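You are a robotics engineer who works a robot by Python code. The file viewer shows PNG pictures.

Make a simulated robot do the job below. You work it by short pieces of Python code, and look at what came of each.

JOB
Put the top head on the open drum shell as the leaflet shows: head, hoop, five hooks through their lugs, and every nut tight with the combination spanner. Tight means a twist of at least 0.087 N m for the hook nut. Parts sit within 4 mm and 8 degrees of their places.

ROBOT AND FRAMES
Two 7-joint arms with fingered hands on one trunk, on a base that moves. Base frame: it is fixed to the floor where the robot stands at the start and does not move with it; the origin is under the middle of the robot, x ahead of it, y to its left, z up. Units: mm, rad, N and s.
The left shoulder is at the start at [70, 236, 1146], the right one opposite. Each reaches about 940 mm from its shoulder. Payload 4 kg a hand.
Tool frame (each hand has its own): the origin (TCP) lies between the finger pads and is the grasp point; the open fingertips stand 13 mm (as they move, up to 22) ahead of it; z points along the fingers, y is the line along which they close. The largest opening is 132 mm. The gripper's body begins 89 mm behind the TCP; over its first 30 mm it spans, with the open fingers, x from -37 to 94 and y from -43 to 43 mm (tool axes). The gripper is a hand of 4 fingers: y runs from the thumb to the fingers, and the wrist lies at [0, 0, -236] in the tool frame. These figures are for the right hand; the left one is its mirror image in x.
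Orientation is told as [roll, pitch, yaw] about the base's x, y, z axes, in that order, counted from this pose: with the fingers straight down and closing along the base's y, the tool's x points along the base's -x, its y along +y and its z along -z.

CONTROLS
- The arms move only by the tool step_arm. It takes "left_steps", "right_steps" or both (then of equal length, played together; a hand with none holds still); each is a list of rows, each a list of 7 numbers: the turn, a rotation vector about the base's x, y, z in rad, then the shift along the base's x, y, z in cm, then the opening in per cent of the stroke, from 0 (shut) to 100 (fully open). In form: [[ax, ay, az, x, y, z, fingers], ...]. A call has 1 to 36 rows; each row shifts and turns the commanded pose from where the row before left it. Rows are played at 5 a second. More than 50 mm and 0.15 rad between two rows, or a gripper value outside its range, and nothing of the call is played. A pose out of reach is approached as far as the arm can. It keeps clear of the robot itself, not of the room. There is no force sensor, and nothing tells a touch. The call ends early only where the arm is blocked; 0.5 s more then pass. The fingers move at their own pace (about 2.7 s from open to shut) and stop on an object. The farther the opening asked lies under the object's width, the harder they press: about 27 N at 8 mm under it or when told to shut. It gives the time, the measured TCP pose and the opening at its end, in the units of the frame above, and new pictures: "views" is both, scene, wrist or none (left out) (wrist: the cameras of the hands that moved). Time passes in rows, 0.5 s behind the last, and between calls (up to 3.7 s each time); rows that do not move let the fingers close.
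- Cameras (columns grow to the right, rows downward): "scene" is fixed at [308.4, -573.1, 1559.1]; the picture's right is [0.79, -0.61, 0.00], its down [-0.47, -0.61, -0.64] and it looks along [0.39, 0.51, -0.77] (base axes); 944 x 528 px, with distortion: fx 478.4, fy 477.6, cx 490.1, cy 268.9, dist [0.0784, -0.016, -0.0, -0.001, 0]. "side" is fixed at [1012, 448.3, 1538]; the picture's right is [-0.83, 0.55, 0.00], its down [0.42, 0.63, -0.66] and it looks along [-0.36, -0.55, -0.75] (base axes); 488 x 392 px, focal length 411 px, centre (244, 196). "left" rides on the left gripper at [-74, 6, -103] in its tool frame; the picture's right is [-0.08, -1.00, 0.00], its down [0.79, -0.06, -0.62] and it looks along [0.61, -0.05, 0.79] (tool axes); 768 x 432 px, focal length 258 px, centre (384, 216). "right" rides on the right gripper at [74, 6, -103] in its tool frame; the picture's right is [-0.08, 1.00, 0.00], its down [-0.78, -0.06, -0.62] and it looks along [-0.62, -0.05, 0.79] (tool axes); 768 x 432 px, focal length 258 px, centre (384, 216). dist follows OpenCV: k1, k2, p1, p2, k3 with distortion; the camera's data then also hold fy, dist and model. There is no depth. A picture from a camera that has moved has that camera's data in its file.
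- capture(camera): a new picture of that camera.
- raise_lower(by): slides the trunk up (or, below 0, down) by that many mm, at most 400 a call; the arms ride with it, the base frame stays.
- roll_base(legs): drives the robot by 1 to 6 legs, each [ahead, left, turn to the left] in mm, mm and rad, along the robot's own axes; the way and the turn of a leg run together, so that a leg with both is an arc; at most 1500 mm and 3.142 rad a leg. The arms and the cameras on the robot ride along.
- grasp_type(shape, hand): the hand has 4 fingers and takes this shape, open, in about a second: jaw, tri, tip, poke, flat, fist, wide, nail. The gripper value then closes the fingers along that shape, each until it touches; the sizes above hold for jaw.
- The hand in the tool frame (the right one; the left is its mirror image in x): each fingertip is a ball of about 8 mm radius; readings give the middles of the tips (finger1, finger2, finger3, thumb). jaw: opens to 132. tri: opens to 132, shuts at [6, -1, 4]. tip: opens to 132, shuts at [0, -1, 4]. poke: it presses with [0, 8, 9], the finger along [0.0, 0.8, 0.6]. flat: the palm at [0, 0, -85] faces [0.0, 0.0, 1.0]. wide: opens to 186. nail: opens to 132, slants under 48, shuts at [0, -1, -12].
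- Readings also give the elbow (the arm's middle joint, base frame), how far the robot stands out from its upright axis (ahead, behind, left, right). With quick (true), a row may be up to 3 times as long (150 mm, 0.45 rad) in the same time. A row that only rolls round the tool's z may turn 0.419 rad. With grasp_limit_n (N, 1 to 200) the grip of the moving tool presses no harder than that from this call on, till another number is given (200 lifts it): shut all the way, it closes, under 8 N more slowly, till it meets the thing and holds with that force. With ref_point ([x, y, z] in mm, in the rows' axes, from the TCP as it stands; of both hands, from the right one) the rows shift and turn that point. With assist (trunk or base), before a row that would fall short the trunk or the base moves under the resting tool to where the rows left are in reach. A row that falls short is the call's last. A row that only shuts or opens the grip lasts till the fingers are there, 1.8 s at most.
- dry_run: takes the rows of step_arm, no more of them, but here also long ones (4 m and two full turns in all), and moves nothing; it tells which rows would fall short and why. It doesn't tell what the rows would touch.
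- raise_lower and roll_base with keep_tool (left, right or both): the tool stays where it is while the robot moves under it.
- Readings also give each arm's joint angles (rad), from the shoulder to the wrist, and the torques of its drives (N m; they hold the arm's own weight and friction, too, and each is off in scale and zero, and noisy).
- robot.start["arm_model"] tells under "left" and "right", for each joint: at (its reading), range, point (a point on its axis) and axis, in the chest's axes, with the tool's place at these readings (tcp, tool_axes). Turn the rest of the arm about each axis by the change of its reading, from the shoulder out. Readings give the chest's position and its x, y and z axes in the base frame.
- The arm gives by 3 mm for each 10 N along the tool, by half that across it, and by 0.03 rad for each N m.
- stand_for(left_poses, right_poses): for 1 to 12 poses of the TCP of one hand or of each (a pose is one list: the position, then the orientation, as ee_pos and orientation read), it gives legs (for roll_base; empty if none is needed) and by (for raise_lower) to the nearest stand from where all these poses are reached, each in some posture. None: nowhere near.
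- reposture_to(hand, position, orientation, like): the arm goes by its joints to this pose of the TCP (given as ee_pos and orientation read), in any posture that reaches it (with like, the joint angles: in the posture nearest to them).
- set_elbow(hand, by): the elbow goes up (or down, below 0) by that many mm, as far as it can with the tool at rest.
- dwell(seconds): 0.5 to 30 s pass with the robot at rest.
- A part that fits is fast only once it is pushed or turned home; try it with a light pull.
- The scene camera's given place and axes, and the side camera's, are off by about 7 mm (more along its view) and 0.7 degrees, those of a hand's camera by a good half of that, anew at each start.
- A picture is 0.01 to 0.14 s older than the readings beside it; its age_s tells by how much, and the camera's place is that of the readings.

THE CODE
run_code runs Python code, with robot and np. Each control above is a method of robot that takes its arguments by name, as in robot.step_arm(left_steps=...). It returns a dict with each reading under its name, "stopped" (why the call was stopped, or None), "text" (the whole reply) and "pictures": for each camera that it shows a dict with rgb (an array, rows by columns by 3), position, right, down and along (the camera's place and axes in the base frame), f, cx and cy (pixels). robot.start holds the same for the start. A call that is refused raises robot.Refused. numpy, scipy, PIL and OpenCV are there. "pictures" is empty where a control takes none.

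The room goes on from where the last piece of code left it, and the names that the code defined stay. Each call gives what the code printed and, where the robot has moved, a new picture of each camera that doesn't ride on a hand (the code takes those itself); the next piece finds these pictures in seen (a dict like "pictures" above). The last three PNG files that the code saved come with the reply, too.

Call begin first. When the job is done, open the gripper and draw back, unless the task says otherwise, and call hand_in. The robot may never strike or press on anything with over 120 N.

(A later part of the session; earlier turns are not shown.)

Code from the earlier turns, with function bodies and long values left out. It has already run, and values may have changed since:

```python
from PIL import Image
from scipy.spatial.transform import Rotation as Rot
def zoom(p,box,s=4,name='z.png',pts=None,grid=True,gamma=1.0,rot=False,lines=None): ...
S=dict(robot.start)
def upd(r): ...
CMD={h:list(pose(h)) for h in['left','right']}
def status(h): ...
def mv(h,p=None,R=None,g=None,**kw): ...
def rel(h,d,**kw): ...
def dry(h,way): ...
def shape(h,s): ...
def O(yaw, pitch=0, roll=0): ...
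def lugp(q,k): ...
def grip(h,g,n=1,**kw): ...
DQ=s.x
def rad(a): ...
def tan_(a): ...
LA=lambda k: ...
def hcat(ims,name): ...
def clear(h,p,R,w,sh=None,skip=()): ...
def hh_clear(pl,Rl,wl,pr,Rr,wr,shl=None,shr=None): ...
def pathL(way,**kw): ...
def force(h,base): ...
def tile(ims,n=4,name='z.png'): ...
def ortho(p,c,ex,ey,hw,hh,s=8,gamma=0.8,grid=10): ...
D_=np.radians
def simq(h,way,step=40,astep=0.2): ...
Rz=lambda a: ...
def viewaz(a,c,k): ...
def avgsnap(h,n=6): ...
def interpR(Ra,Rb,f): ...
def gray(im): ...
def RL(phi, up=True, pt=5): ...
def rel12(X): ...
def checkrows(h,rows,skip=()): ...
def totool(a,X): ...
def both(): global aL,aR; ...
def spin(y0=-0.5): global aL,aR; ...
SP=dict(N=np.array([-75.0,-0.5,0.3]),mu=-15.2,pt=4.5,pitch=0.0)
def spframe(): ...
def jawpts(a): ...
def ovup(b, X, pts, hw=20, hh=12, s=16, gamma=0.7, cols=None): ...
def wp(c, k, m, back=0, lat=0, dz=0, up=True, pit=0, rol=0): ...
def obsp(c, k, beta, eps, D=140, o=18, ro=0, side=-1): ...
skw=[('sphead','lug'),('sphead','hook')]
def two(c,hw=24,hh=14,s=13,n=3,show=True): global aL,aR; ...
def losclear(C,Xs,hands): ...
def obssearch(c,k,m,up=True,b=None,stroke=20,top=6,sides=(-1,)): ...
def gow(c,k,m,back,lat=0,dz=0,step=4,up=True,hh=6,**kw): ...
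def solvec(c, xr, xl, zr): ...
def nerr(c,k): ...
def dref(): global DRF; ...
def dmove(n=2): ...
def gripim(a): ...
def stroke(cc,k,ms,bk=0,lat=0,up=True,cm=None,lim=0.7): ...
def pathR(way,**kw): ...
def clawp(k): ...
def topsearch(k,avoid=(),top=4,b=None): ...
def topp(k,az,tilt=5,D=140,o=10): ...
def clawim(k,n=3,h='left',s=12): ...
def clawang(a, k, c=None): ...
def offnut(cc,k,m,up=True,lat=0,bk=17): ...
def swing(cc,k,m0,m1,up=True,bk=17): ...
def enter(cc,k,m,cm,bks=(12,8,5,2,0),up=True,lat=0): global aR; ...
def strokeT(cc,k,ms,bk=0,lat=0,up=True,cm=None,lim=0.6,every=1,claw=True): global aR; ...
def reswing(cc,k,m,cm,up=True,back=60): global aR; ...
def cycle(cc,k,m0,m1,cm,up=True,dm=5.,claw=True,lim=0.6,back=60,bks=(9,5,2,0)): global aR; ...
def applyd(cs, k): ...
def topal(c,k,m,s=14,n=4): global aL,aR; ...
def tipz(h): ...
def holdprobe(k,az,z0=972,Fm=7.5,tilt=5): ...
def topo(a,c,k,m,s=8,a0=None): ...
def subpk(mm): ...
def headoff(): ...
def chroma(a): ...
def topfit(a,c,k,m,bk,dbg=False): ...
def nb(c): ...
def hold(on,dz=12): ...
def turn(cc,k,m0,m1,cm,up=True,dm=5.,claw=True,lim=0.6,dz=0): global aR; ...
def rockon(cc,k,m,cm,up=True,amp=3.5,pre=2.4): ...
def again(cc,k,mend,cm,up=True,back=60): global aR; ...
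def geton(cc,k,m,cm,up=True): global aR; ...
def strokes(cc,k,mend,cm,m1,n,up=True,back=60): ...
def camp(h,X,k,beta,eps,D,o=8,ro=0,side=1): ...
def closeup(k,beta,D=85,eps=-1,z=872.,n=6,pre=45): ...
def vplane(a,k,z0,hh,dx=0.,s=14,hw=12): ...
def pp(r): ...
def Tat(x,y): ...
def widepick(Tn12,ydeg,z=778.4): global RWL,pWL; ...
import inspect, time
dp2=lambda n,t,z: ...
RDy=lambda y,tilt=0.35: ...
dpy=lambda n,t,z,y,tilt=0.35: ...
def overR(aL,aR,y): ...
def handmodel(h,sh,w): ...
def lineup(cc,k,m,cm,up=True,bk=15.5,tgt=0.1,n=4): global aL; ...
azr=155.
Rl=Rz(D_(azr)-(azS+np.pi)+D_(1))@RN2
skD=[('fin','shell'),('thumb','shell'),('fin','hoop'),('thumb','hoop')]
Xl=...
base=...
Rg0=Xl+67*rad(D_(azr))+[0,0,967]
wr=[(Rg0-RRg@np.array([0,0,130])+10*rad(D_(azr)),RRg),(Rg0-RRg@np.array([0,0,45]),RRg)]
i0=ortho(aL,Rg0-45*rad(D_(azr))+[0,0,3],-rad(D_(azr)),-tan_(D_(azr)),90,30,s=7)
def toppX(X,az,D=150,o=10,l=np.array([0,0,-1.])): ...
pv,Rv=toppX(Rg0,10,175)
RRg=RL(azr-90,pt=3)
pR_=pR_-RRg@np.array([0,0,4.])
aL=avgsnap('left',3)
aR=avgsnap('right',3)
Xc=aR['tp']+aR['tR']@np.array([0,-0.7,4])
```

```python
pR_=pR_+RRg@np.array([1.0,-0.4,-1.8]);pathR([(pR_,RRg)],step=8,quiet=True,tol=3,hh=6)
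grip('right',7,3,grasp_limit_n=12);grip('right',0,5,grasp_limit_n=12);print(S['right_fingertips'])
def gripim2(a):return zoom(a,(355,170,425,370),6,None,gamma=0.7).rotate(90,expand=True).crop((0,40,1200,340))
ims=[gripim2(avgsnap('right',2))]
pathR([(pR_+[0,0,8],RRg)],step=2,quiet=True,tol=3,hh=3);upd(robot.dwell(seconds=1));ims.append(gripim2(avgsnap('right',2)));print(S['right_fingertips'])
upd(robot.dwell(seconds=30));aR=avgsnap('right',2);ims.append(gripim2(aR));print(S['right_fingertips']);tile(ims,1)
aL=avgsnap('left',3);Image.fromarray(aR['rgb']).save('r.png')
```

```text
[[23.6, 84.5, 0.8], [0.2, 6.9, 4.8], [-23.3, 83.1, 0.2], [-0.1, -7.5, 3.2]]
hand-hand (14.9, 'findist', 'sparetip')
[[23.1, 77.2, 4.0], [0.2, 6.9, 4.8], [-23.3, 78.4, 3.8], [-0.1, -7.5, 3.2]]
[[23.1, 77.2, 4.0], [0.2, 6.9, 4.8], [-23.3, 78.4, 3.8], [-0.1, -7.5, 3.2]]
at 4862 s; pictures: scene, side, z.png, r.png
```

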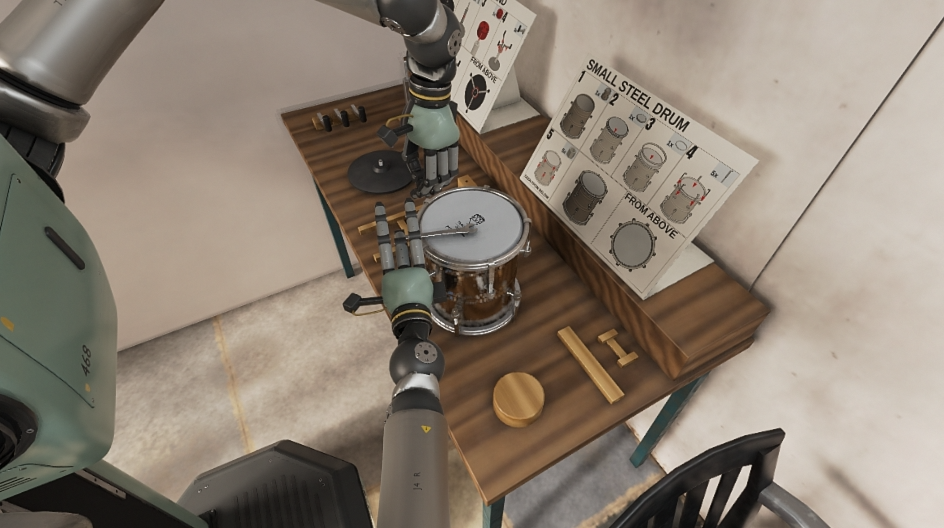

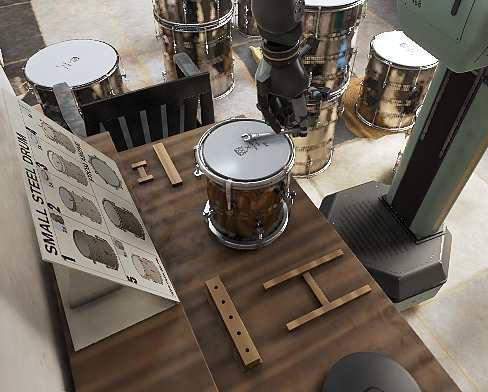

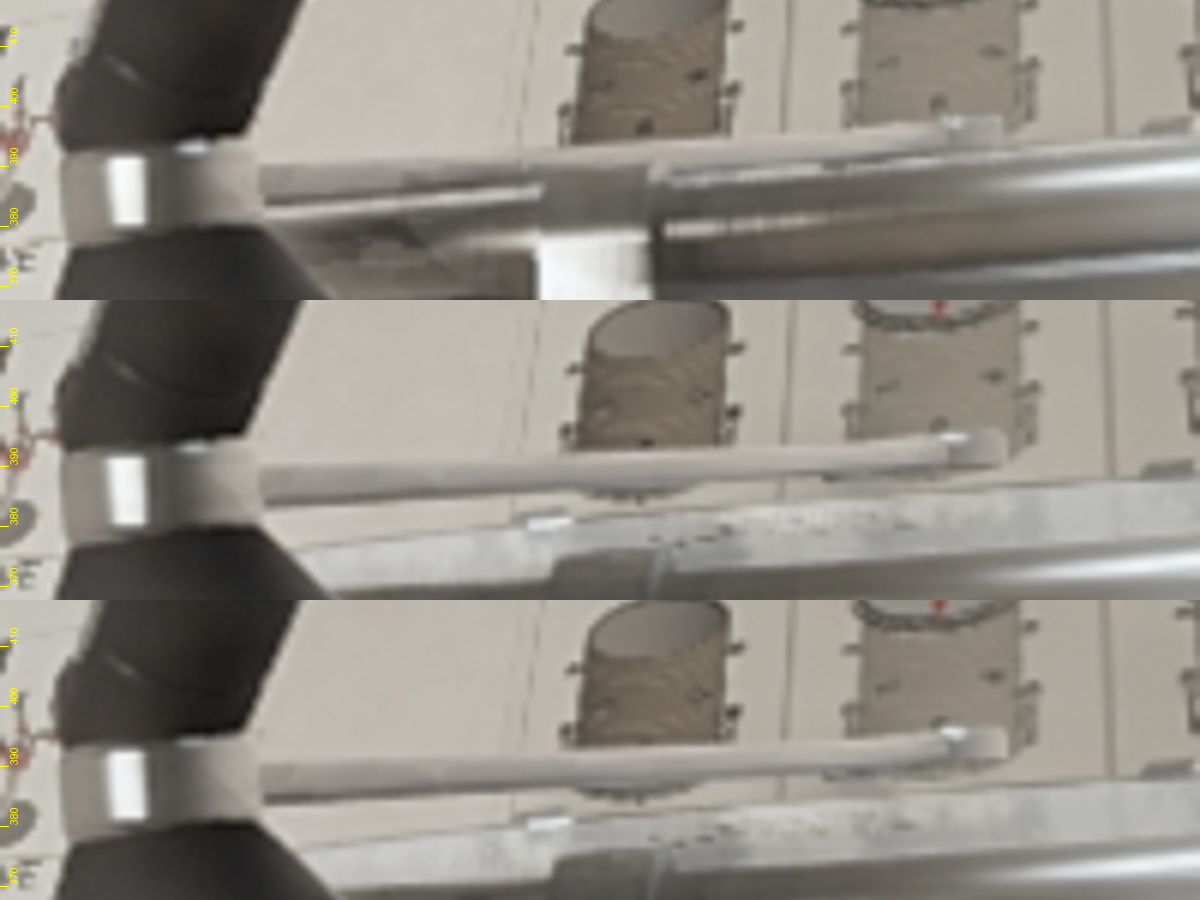

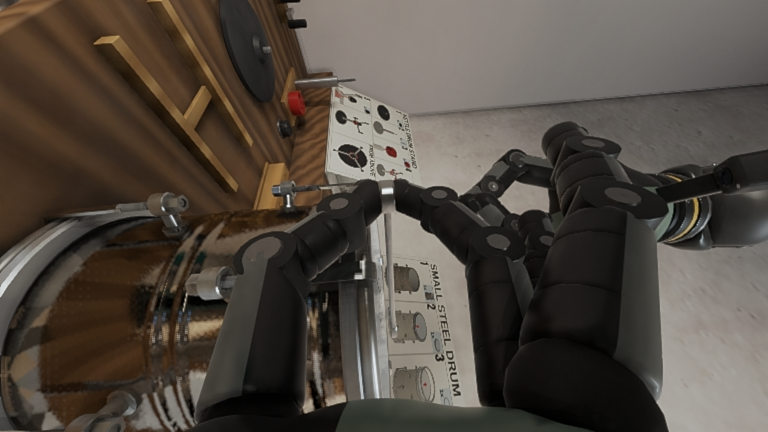

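```python
pR_=CMD['right'][0].copy();pv,Rv=toppX(pR_+RRg@np.array([-100,0,5]),20,190);print(hh_clear(pv,Rv,0,pR_,RRg,4),simq('left',[(pv,Rv)]))
pathL([(pv,Rv)],step=20,quiet=True,hh=5)
ims=[gripim2(avgsnap('right',2))]
for j in range(2):
    way=[]
    for i in range(4):way+=[(pR_+[4,4,3],Rz(0.14)@RRg),(pR_+[-4,-4,0],Rz(-0.14)@RRg)]
    pathR(way+[(pR_,RRg)],step=50,astep=0.14,quiet=True,tol=2,hh=3);upd(robot.dwell(seconds=30));aR=avgsnap('right',2);ims.append(gripim2(aR));print(S['right_fingertips'])
tile(ims,1);aL=avgsnap('left',3);aR=avgsnap('right',3);R=aR['tR'];print(np.round(totool(aR,aL['position'])))
ortho(aL,aR['tp']+R@np.array([-70,1.0,4]),-R[:,0],R[:,2],85,22,s=8,gamma=0.7).save('y.png')
```

```text
(88.7, 'fintip', 'sparetip') ((0.01, 3, 2), (148, 'shell', 24), array([ 2.14, -0.02, -2.56,  0.89, -1.23,  1.21,  1.32]))
hand-hand (27.6, 'findist', 'sparetip')
[[23.1, 77.2, 4.0], [-0.3, 5.9, 4.7], [-23.3, 78.4, 3.8], [-0.1, -7.5, 3.2]]
[[23.1, 77.2, 4.0], [-0.6, 6.0, 4.4], [-23.3, 78.4, 3.8], [-0.1, -7.5, 3.2]]
[-108.  190.   15.]
at 4931 s; pictures: scene, side, z.png, y.png
```

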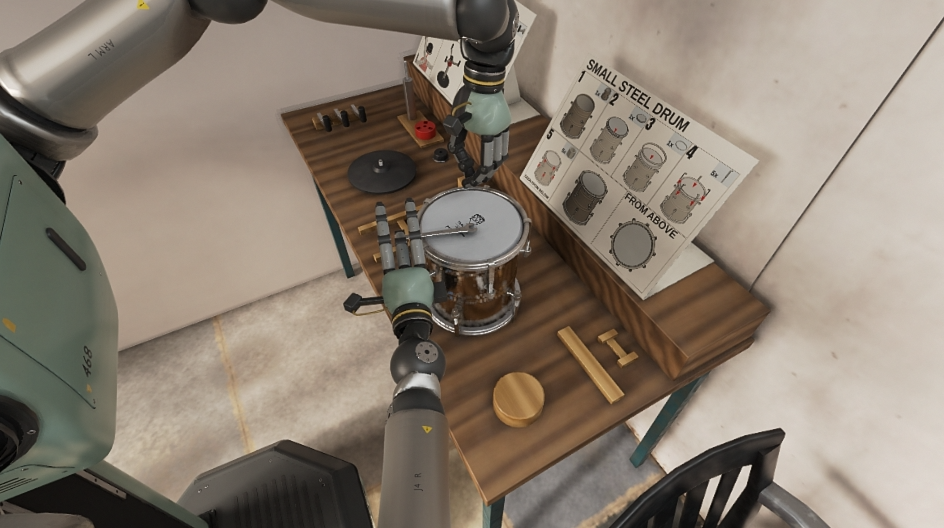

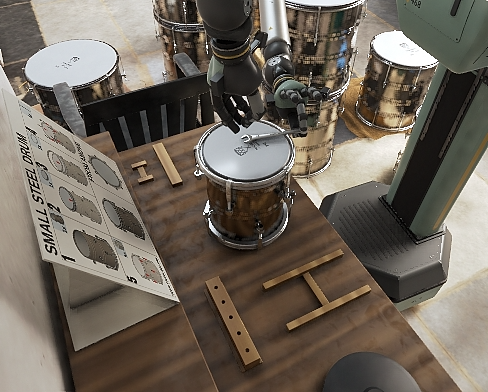

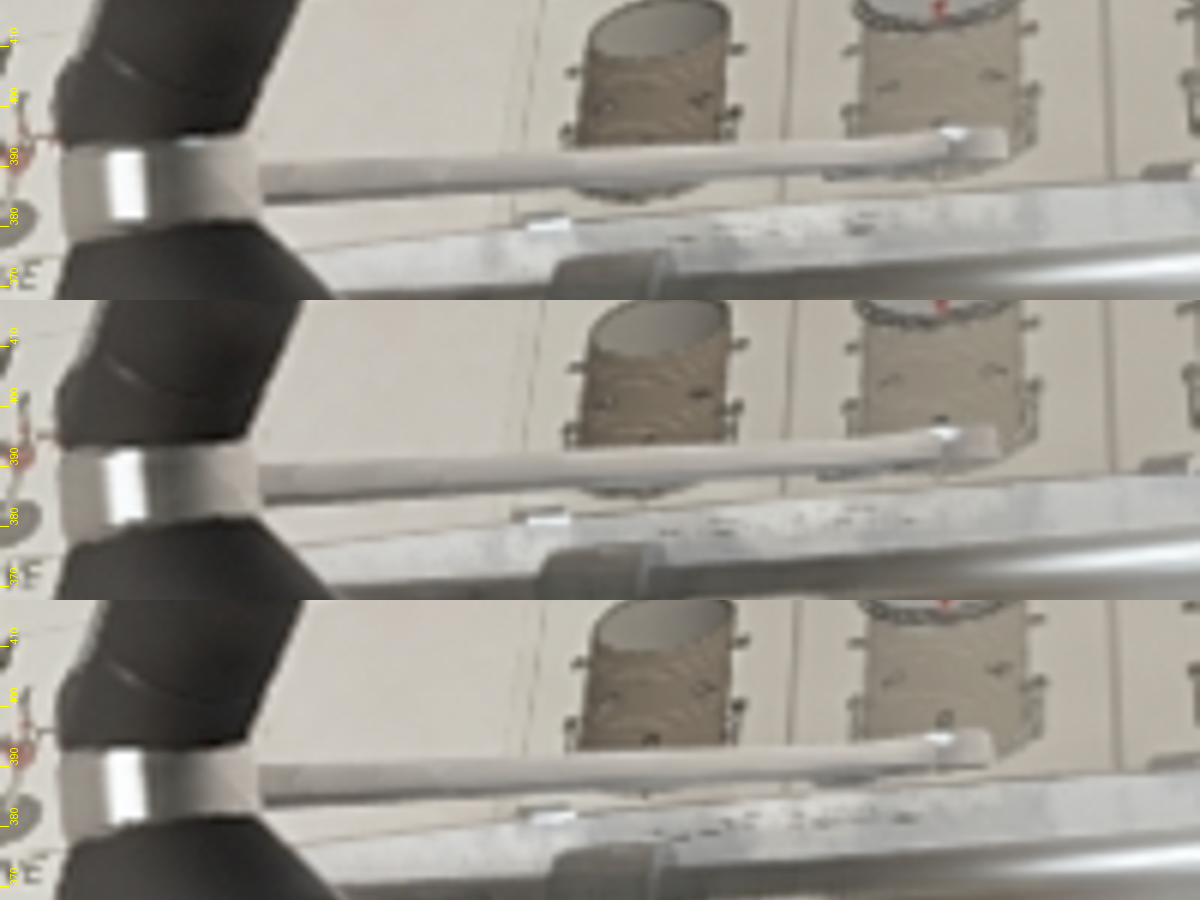

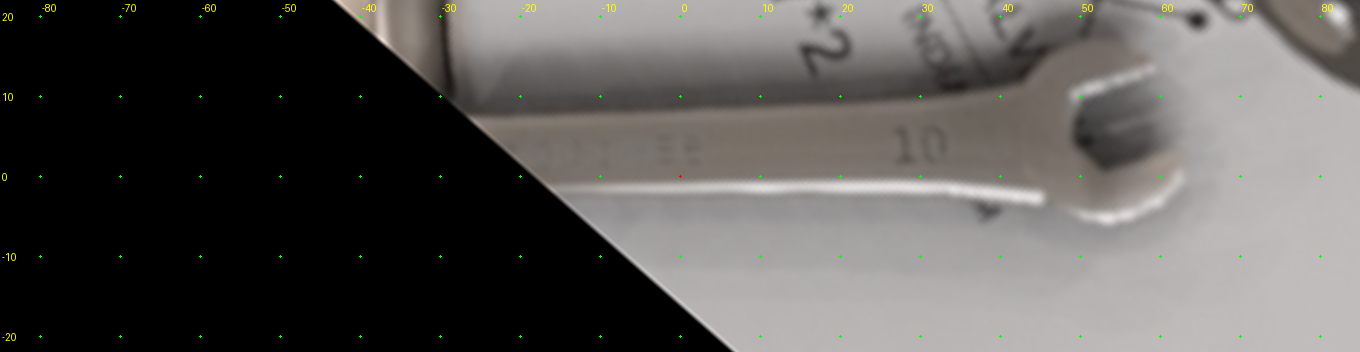

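```python
def gripim3(a):
    i1=zoom(a,(366,172,408,222),8,None,gamma=0.7).rotate(90,expand=True);i2=zoom(a,(376,305,410,345),8,None,gamma=0.7).rotate(90,expand=True)
    im=Image.new('RGB',(720,336));im.paste(i1,(0,0));im.paste(i2,(400,30));return im
ims=[gripim3(avgsnap('right',4))]
for j in range(3):
    upd(robot.dwell(seconds=30));aR=avgsnap('right',4);ims.append(gripim3(aR));print(S['right_fingertips'][1::2],S['right_grip_width'])
tile(ims,2)
```

```text
[[-0.6, 6.0, 4.4], [-0.1, -7.5, 3.2]] 0.0
[[-0.6, 6.0, 4.4], [-0.1, -7.5, 3.2]] 0.0
[[-0.6, 6.0, 4.4], [-0.1, -7.5, 3.2]] 0.0
at 5021 s; pictures: scene, side, z.png
```

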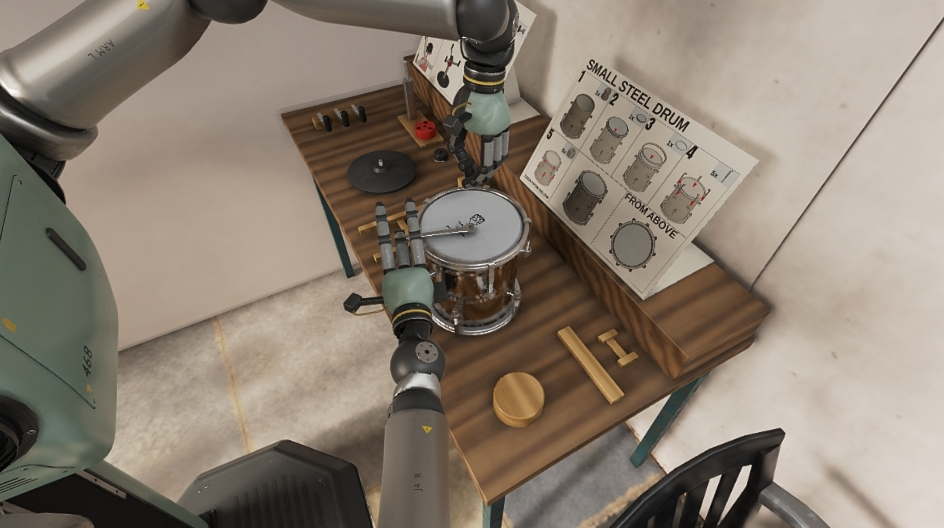

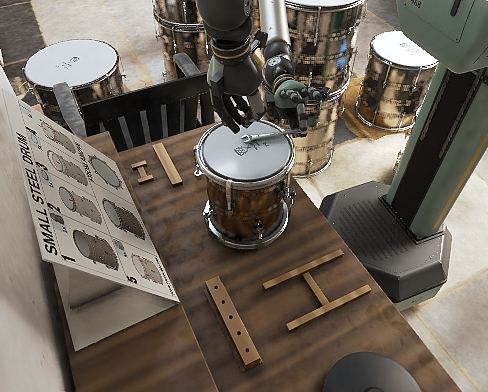

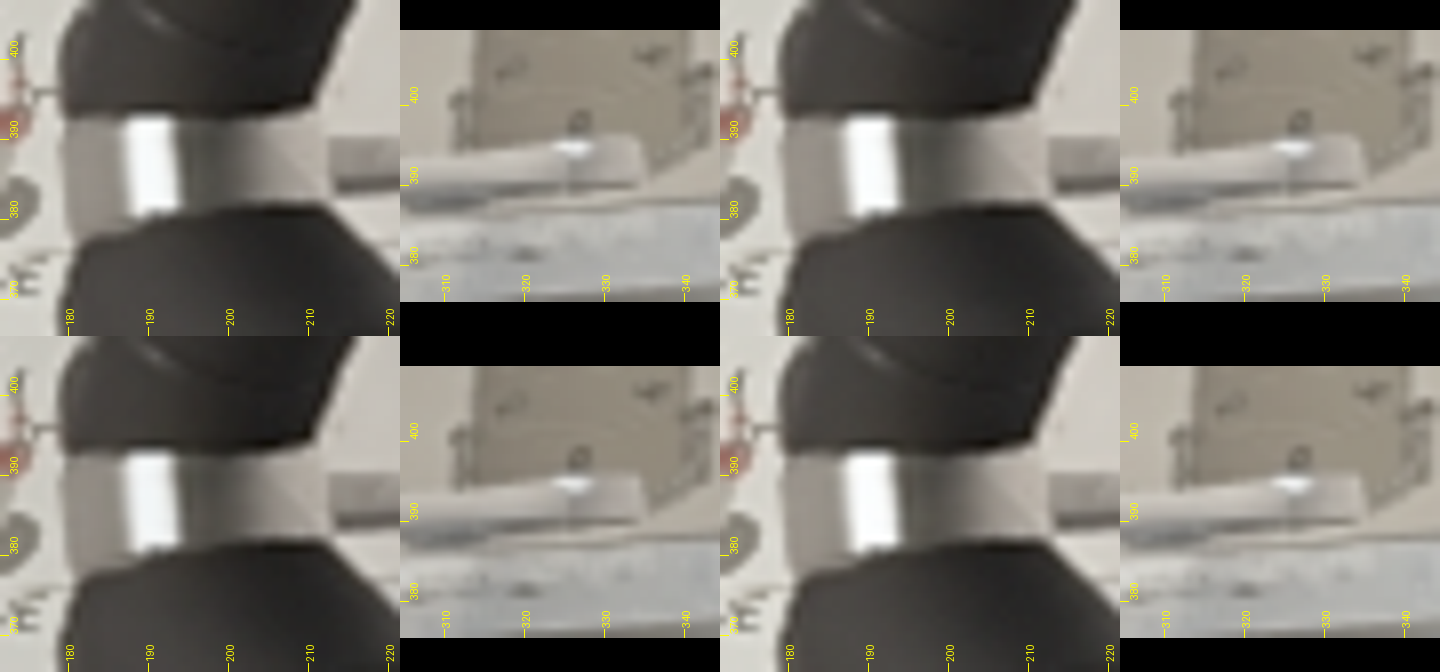

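```python
ims=[gripim3(avgsnap('right',4))];t0=time.time()
for j in range(3):
    for q_ in range(4):
        way=[]
        for i in range(4):way+=[(pR_+[2,2,2],Rz(0.1)@RRg),(pR_+[-2,-2,0],Rz(-0.1)@RRg)]
        pathR(way+[(pR_,RRg)],step=50,astep=0.051,quiet=True,tol=2,hh=3)
    aR=avgsnap('right',4);ims.append(gripim3(aR));print(S['right_fingertips'][1::2],S['right_grip_width'])
tile(ims,2); print(time.time()-t0)
```

```text
[[-0.6, 6.0, 4.4], [-0.1, -7.5, 3.2]] 0.0
[[-0.6, 6.0, 4.4], [-0.8, -6.9, 3.3]] 0.0
[[0.4, 5.2, 3.5], [-0.8, -6.9, 3.3]] 0.0
132.52140188217163
at 5104 s; pictures: scene, side, z.png
```

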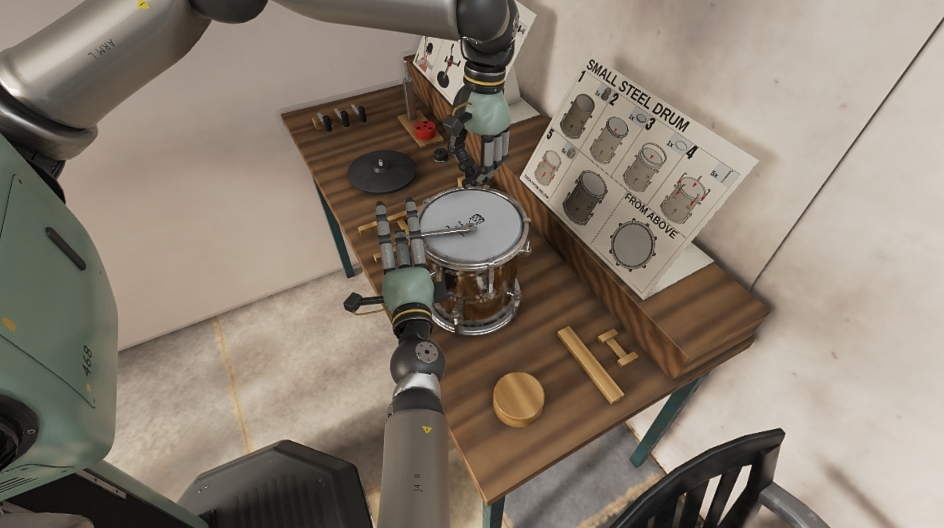

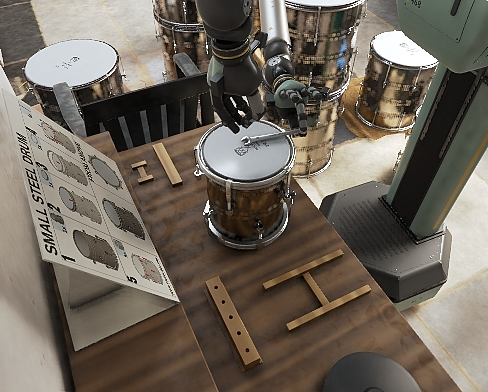

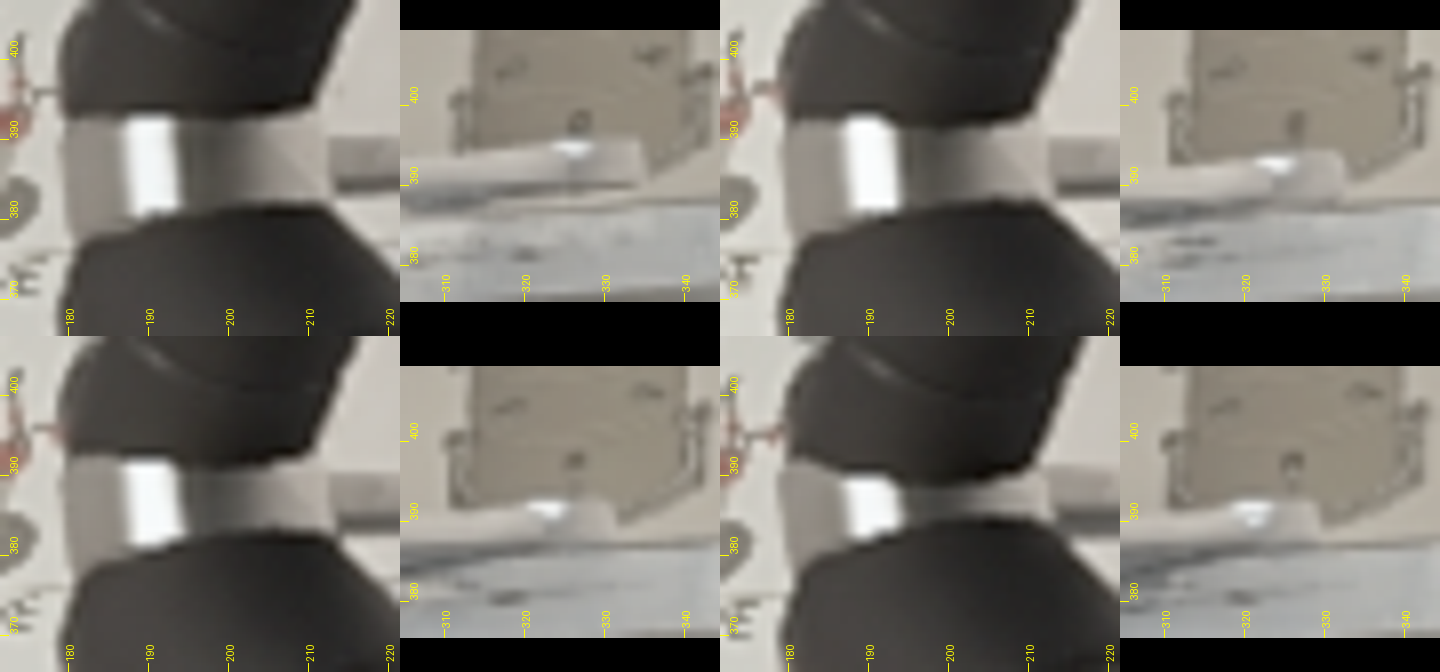

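```python
ims=[gripim3(avgsnap('right',4))];t0=time.time()
for j in range(3):
    for q_ in range(3):
        way=[]
        for i in range(4):way+=[(pR_+[2,2,2],Rz(0.1)@RRg),(pR_+[-2,-2,0],Rz(-0.1)@RRg)]
        pathR(way+[(pR_,RRg)],step=50,astep=0.051,quiet=True,tol=2,hh=3)
    aR=avgsnap('right',4);ims.append(gripim3(aR));print(S['right_fingertips'][1::2],S['right_grip_width'])
tile(ims,2); print(time.time()-t0)
aL=avgsnap('left',3);R=aR['tR'];ortho(aL,aR['tp']+R@np.array([-70,1.0,4]),-R[:,0],R[:,2],85,22,s=8,gamma=0.7).save('y.png')
```

```text
[[0.4, 5.2, 3.5], [-0.8, -6.9, 3.3]] 0.0
[[0.4, 5.2, 3.5], [-0.6, -6.5, 2.2]] 0.0
[[0.4, 5.2, 3.5], [0.1, -6.0, 2.3]] 0.0
185.89374375343323
at 5166 s; pictures: scene, side, z.png, y.png
```

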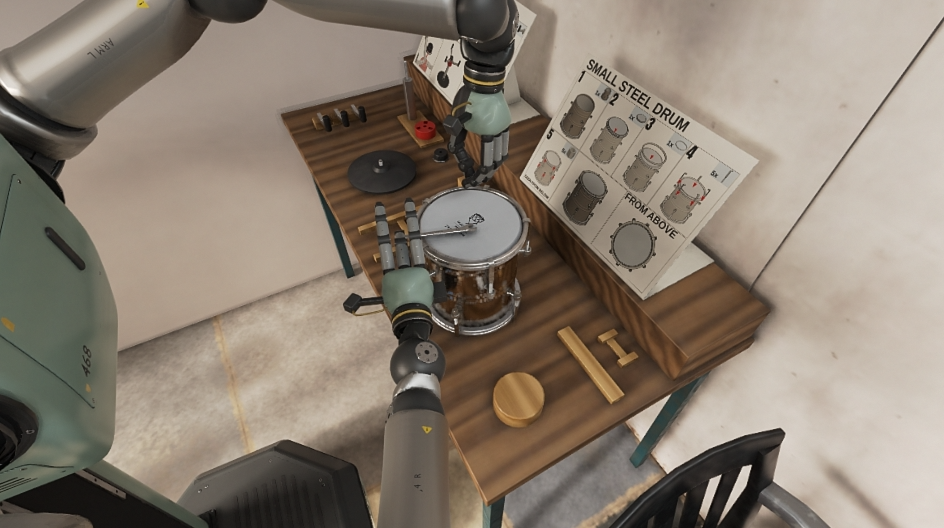

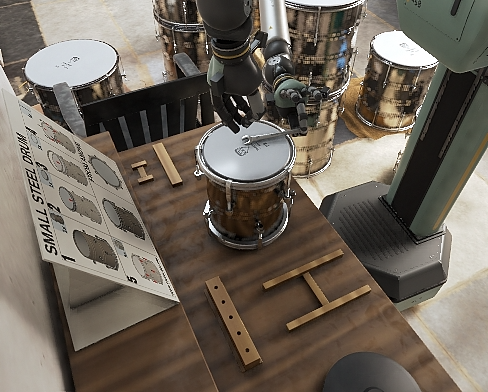

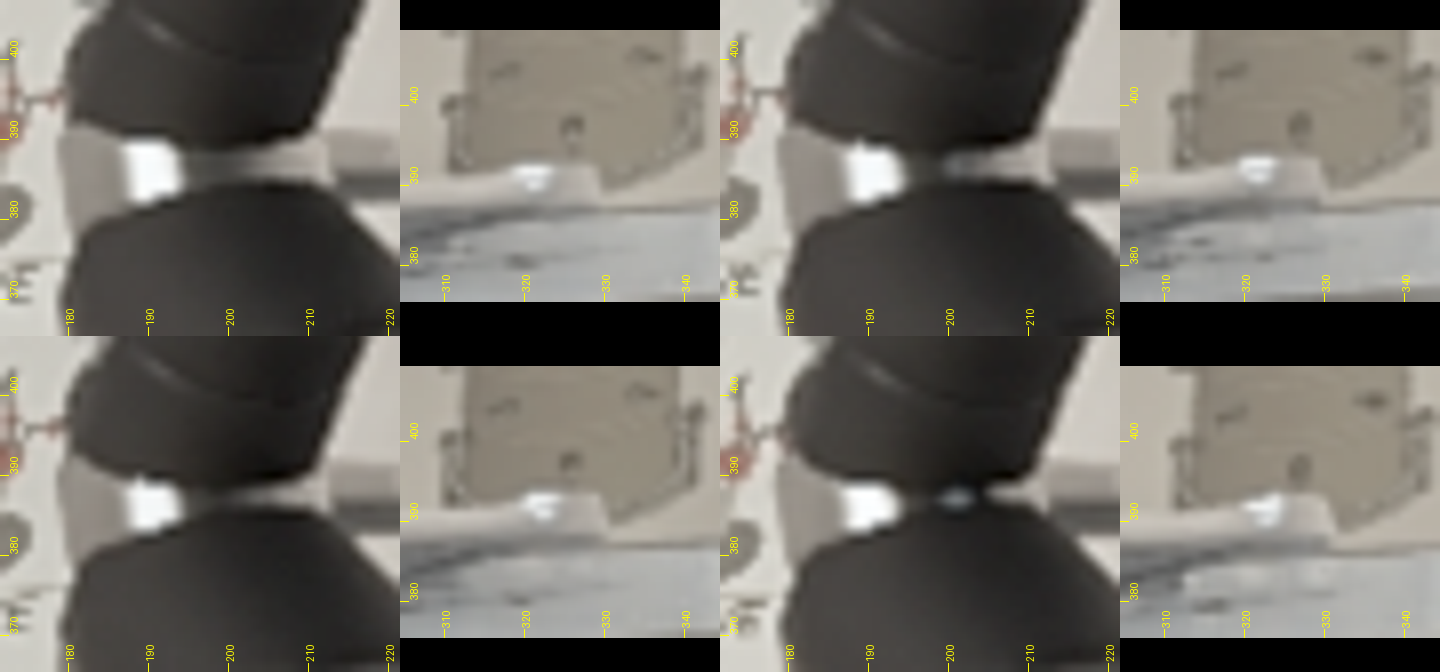

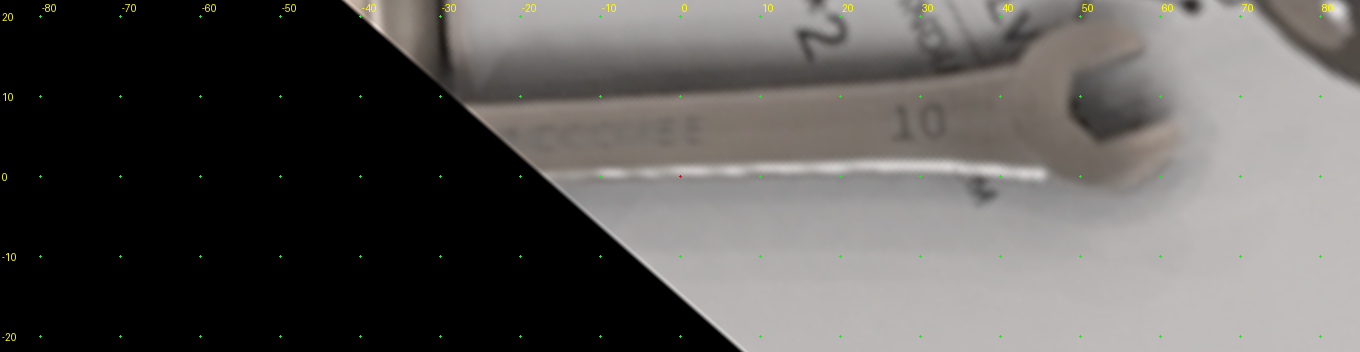

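```python
SP.update(N=np.array([-124.3,-3.5,11.5]),mu=16.3,pt=6.0,pitch=1.3);HOLD=True
grip('right',0,1,grasp_limit_n=10)
res=[]
for haz in(190,205):
    Rr=RL(haz-90,pt=6);Xj=np.array([620,-60,1030.]);pr=Xj-Rr@SP['N'];maz=haz-180+16
    print(haz,simq('right',[(pr,Rr)]))
    for da in(0,20,40):
        for side in(1,-1):
            p,R=camp('left',Xj,0,maz+da-np.degrees(LA(0)),0,110,o=8,side=side)
            s=simq('left',[(p+[0,40,80],interpR(CMD['left'][1],R,0.5)),(p,R)]);print('  ',da,side,s,clear('left',p,R,0),hh_clear(p,R,0,pr,Rr,4))
```

```text
190 ((0.66, 4, 0), (49, 'hoop', 24), array([ 1.38,  0.67, -1.85,  1.62,  0.31,  1.01,  1.41]))
   0 1 ((-0.38, 3, 2), (28, 'hoop', 24), array([ 1.67,  0.29, -2.54,  0.71, -0.71,  2.32,  3.29])) (20.2, 'fin', 'hook4') (17.0, 'fintip', 'sphead')
   0 -1 ((-1.0, 6, 8), (26, 'hoop', 20), array([ 1.38,  0.01, -1.88,  0.14, -0.  ,  2.42,  1.19])) (8.0, 'thumb', 'shell') (17.0, 'fintip', 'sphead')
   20 1 ((-0.3, 3, 2), (32, 'hook4', 24), array([ 1.65,  0.57, -2.09,  1.02, -1.4 ,  1.88,  2.94])) (20.2, 'fin', 'hoop') (14.9, 'fintip', 'sphandle')
   20 -1 ((-1.0, 6, 9), (14, 'hook3', 23), array([ 1.34,  0.02, -1.76, -0.03, -0.  ,  2.28,  1.26])) (8.0, 'thumb', 'shell') (16.8, 'fintip', 'sphead')
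   40 1 ((-0.66, 7, 13), (36, 'hook4', 24), array([ 0.65,  0.69, -0.28,  1.51, -1.42,  0.74,  3.66])) (20.6, 'fin', 'shell') (5.4, 'fintip', 'sphandle')
   40 -1 ((0.18, 3, 0), (11, 'hook3', 24), array([ 1.42,  0.46, -1.72,  0.68, -0.38,  1.71,  0.94])) (8.0, 'thumb', 'shell') (17.1, 'fintip', 'sphead')
205 ((0.57, 6, 4), (45, 'hoop', 24), array([ 1.34,  0.52, -1.76,  1.3 ,  0.3 ,  1.44,  1.51]))
   0 1 ((-0.32, 3, 2), (34, 'hook4', 24), array([ 1.71,  0.49, -2.29,  0.97, -1.18,  2.03,  3.04])) (20.0, 'fin', 'hoop') (17.0, 'fintip', 'sphead')
   0 -1 ((-1.0, 6, 8), (16, 'hook3', 22), array([ 1.35,  0.04, -1.78,  0.05, -0.  ,  2.3 ,  1.25])) (8.0, 'thumb', 'shell') (17.0, 'fintip', 'sphead')
   20 1 ((-0.55, 7, 13), (34, 'hook4', 24), array([ 0.8 ,  0.74, -0.5 ,  1.39, -1.44,  0.89,  3.55])) (20.6, 'fin', 'shell') (14.9, 'fintip', 'sphandle')
   20 -1 ((0.15, 6, 9), (8, 'hook3', 24), array([ 1.41,  0.35, -1.77,  0.51, -0.25,  1.86,  1.04])) (8.0, 'thumb', 'shell') (16.8, 'fintip', 'sphead')
   40 1 ((-0.85, 7, 13), (49, 'hook4', 24), array([ 0.36,  0.51,  0.09,  1.82, -1.36,  0.39,  3.86])) (20.0, 'fin', 'hoop') (5.4, 'fintip', 'sphandle')
   40 -1 ((0.22, 3, 0), (14, 'hoop', 24), array([ 1.3 ,  0.75, -1.52,  1.12, -0.21,  1.29,  1.14])) (8.0, 'thumb', 'shell') (17.1, 'fintip', 'sphead')
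at 5167 s; pictures: scene, side
```

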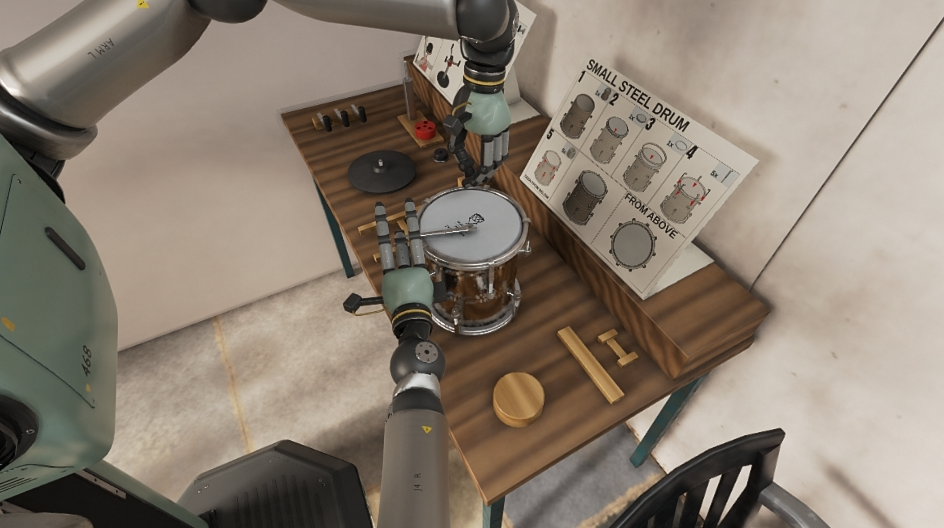

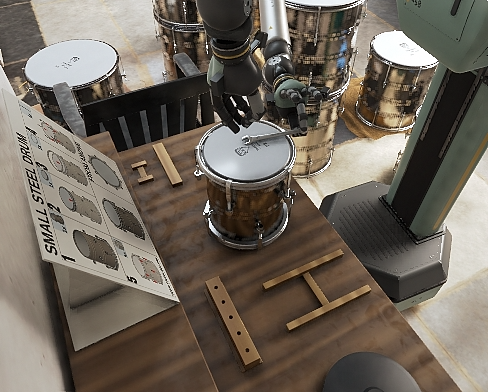

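```python
SP.update(pt=7.0);aR=avgsnap('right',4)
X=aR['tp']+aR['tR']@SP['N'];ovup(aR,X,jawpts(aR),22,10,20).save('z.png')
c0=np.r_[lugp(DQ,0)[:2],874.6]
for m in(-72,-42,-12,18,40):print(m,clear('right',*wp(c0,0,m),4,skip=skw),clear('right',*wp(c0,0,m,17),4,skip=skw))
for ms in([-20,-42,-60,-72],[-20,0,18,30,40]):
    wr=[(CMD['right'][0]+[-110,0,20],RRg),wp(c0+[0,0,100],0,-10,60),wp(c0,0,-10,50)]+[wp(c0,0,m,17) for m in ms];print(simq('right',wr),dry('right',wr)[:120])
```

```text
-72 (6.0, 'sphead', 'shell') (12.8, 'sphead', 'shell')
-42 (6.2, 'sphead', 'shell') (19.5, 'sphead', 'shell')
-12 (7.9, 'sphandle', 'lug0') (23.9, 'sphandle', 'lug0')
18 (7.5, 'sphead', 'shell') (23.9, 'sphandle', 'lug0')
40 (6.2, 'sphead', 'shell') (19.9, 'sphead', 'shell')
((0.18, 2, 15), (80, 'hoop', 24), array([ 0.14, -0.22, -1.38,  1.36,  1.14,  0.02, -0.01])) right hand would fall short: row 7 (row 7: the arm would meet the robot's body; short by 15.0 mm and 0.105 rad; the last
((0.23, 4, 3), (33, 'block', 20), array([ 1.16,  0.54, -1.97,  1.27,  0.3 ,  1.46,  1.15])) every row is in reach
right fingertips at the last pose, as now bent (base frame): [[417.0, -160.0, 950.0], [435.0, -142
at 5167 s; pictures: scene, side, z.png
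```

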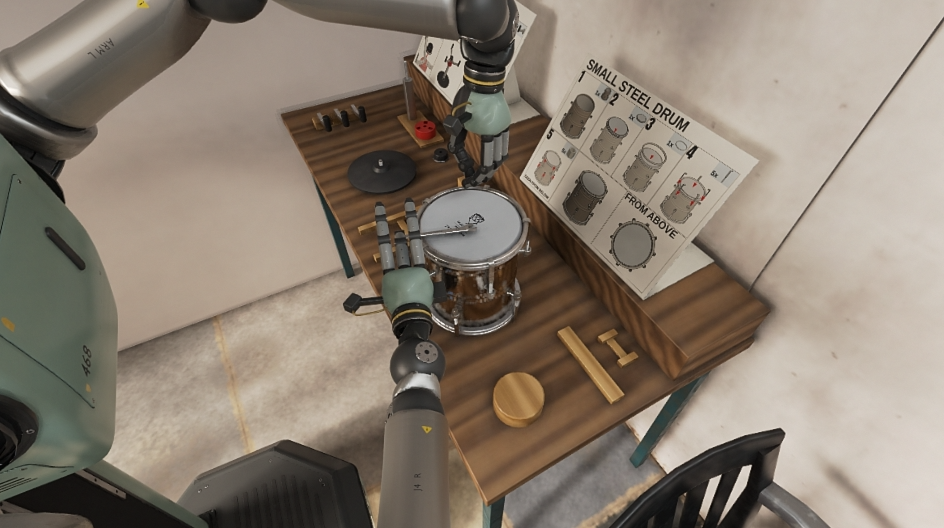

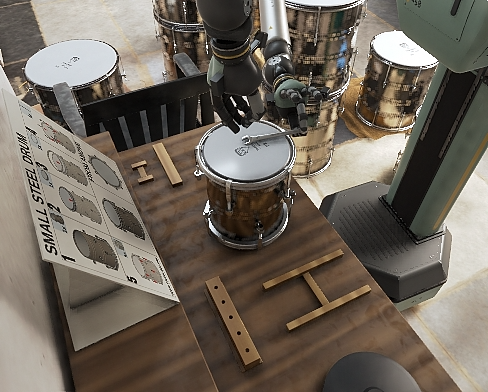

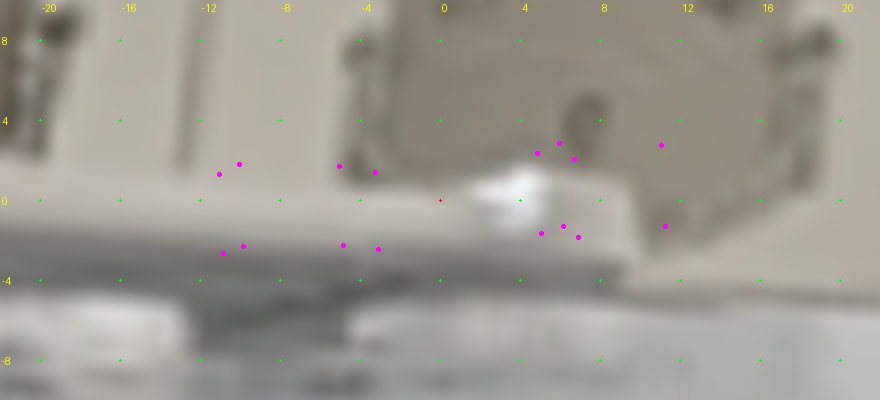

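```python
SP.update(N=np.array([-124.3,-5.0,12.5]),pt=13.0,pitch=2.0)
def g4(a):
    X=a['tp']+a['tR']@SP['N'];Xr=a['tp']+a['tR']@np.array([0,-0.5,4]);im=Image.new('RGB',(720,240));im.paste(ovup(a,Xr,[],12,10,12),(0,0));im.paste(ovup(a,X,jawpts(a),18,10,12),(288,0));return im
def wiggle(n):
    for q_ in range(n):
        way=[]
        for i in range(4):way+=[(pR_+[2,2,2],Rz(0.1)@RRg),(pR_+[-2,-2,0],Rz(-0.1)@RRg)]
        pathR(way+[(pR_,RRg)],step=50,astep=0.051,quiet=True,tol=1,hh=3)
ims=[g4(aR)];t0=time.time();grip('right',0,3,grasp_limit_n=6);ims.append(g4(avgsnap('right',4)));print(S['right_fingertips'][1::2])
for j in range(4):
    wiggle(1+(j>1));aR=avgsnap('right',4);ims.append(g4(aR));print(S['right_fingertips'][1::2])
tile(ims,2);print(time.time()-t0)
```

```text
[[0.3, 5.7, 4.4], [0.7, -7.5, 3.2]]
[[0.3, 5.7, 4.4], [0.7, -7.5, 3.2]]
[[0.0, 5.4, 5.1], [0.7, -7.5, 3.2]]
[[0.0, 5.4, 5.1], [0.7, -7.5, 3.2]]
[[0.0, 5.4, 5.1], [0.7, -7.5, 3.2]]
120.00078868865967
at 5208 s; pictures: scene, side, z.png
```

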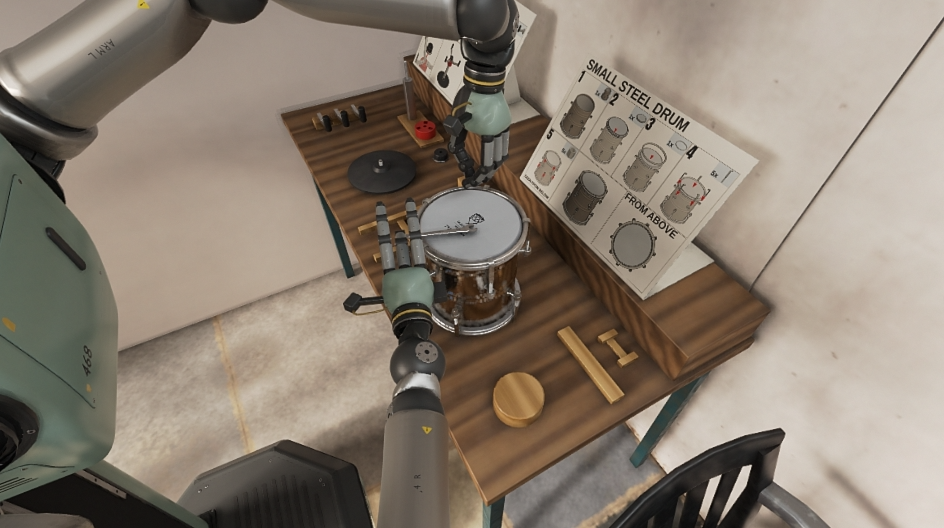

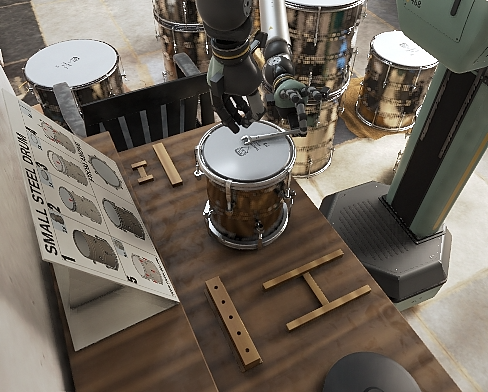

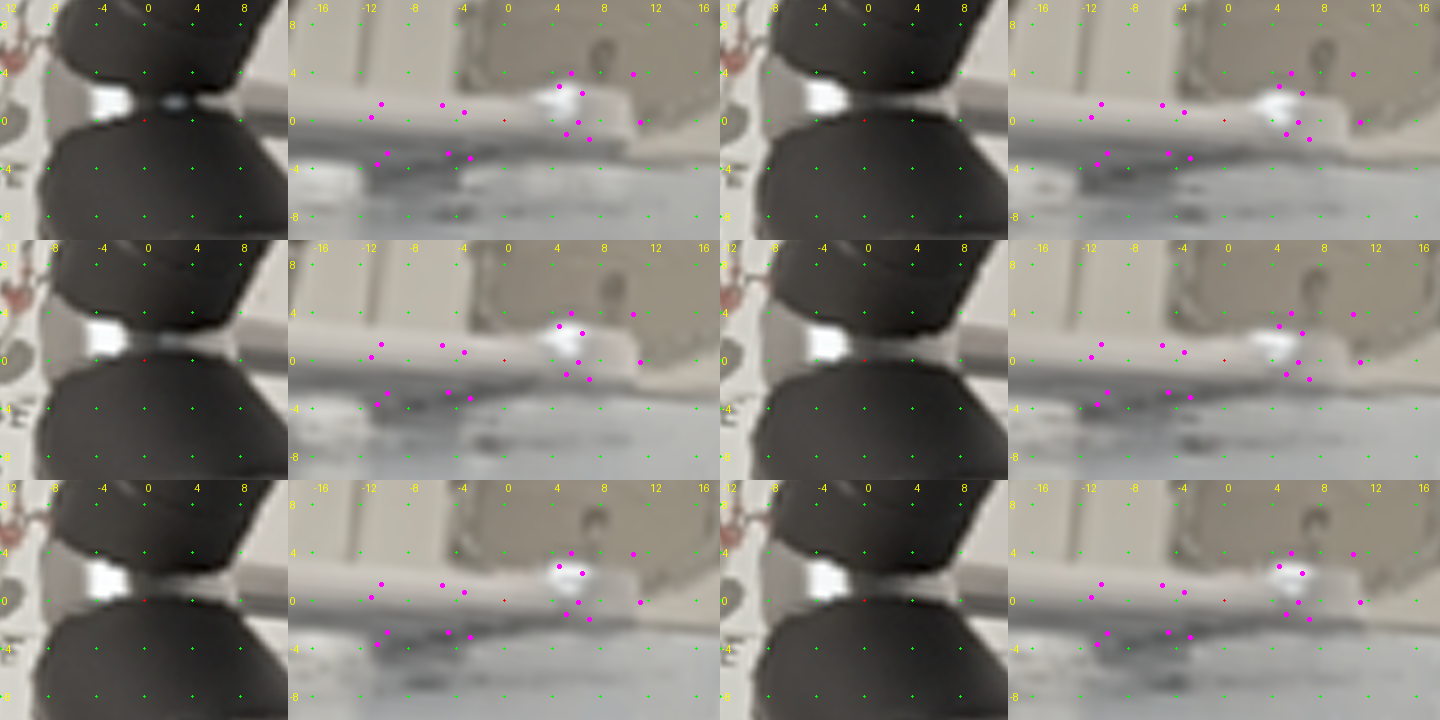

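```python
SP.update(N=np.array([-124.3,-4.5,11.5]),pt=11.0,pitch=1.8,mu=16.0);t0=time.time()
wr=[(CMD['right'][0]+[0,0,12],RRg),(CMD['right'][0]+[-125,10,12],RRg),wp(c0+[0,0,100],0,-20,45),wp(c0,0,-25,40),wp(c0,0,-42,25)];print(simq('right',wr),dry('right',wr)[:30]);pathR(wr,step=25,quiet=True,skip=skw,tol=2)
pt_,Rt_=topp(0,0,5,140);pathL([(pt_+[0,0,10],Rt_)],step=25,quiet=True);upd(robot.dwell(seconds=0.5))
cm0=np.r_[c0[:2],875.7];gow(c0,0,-42,17);aL=avgsnap('left',3);aR=avgsnap('right',3);r=topfit(aL,cm0,0,-42,17);print(r[:4],nerr(cm0,0),viewaz(aR,cm0,0))
a,ci=clawim(0,2);print(clawang(a,0));hcat([r[4],ovup(aR,cm0,jawpts(aR),24,14,14),ci],'z.png');g4(aR).save('y.png');print(time.time()-t0)
```

```text
((0.22, 4, 4), (47, 'hoop', 24), array([ 0.48,  0.29, -1.79,  1.78,  1.  , -0.06,  0.34])) every row is in reach
right fi
hand-hand (127.0, 'fintip', 'sphead')
(array([-4.9 , 17.18]), array([ 1.3, -0.5]), np.float64(0.084), np.float64(0.077)) m -41.9 back 18.2 lat -1.0 dz -0.9 -29.09121808287398
(np.float64(2.5), np.float64(-1.0))
16.18585991859436
at 5215 s; pictures: scene, side, z.png, y.png
```

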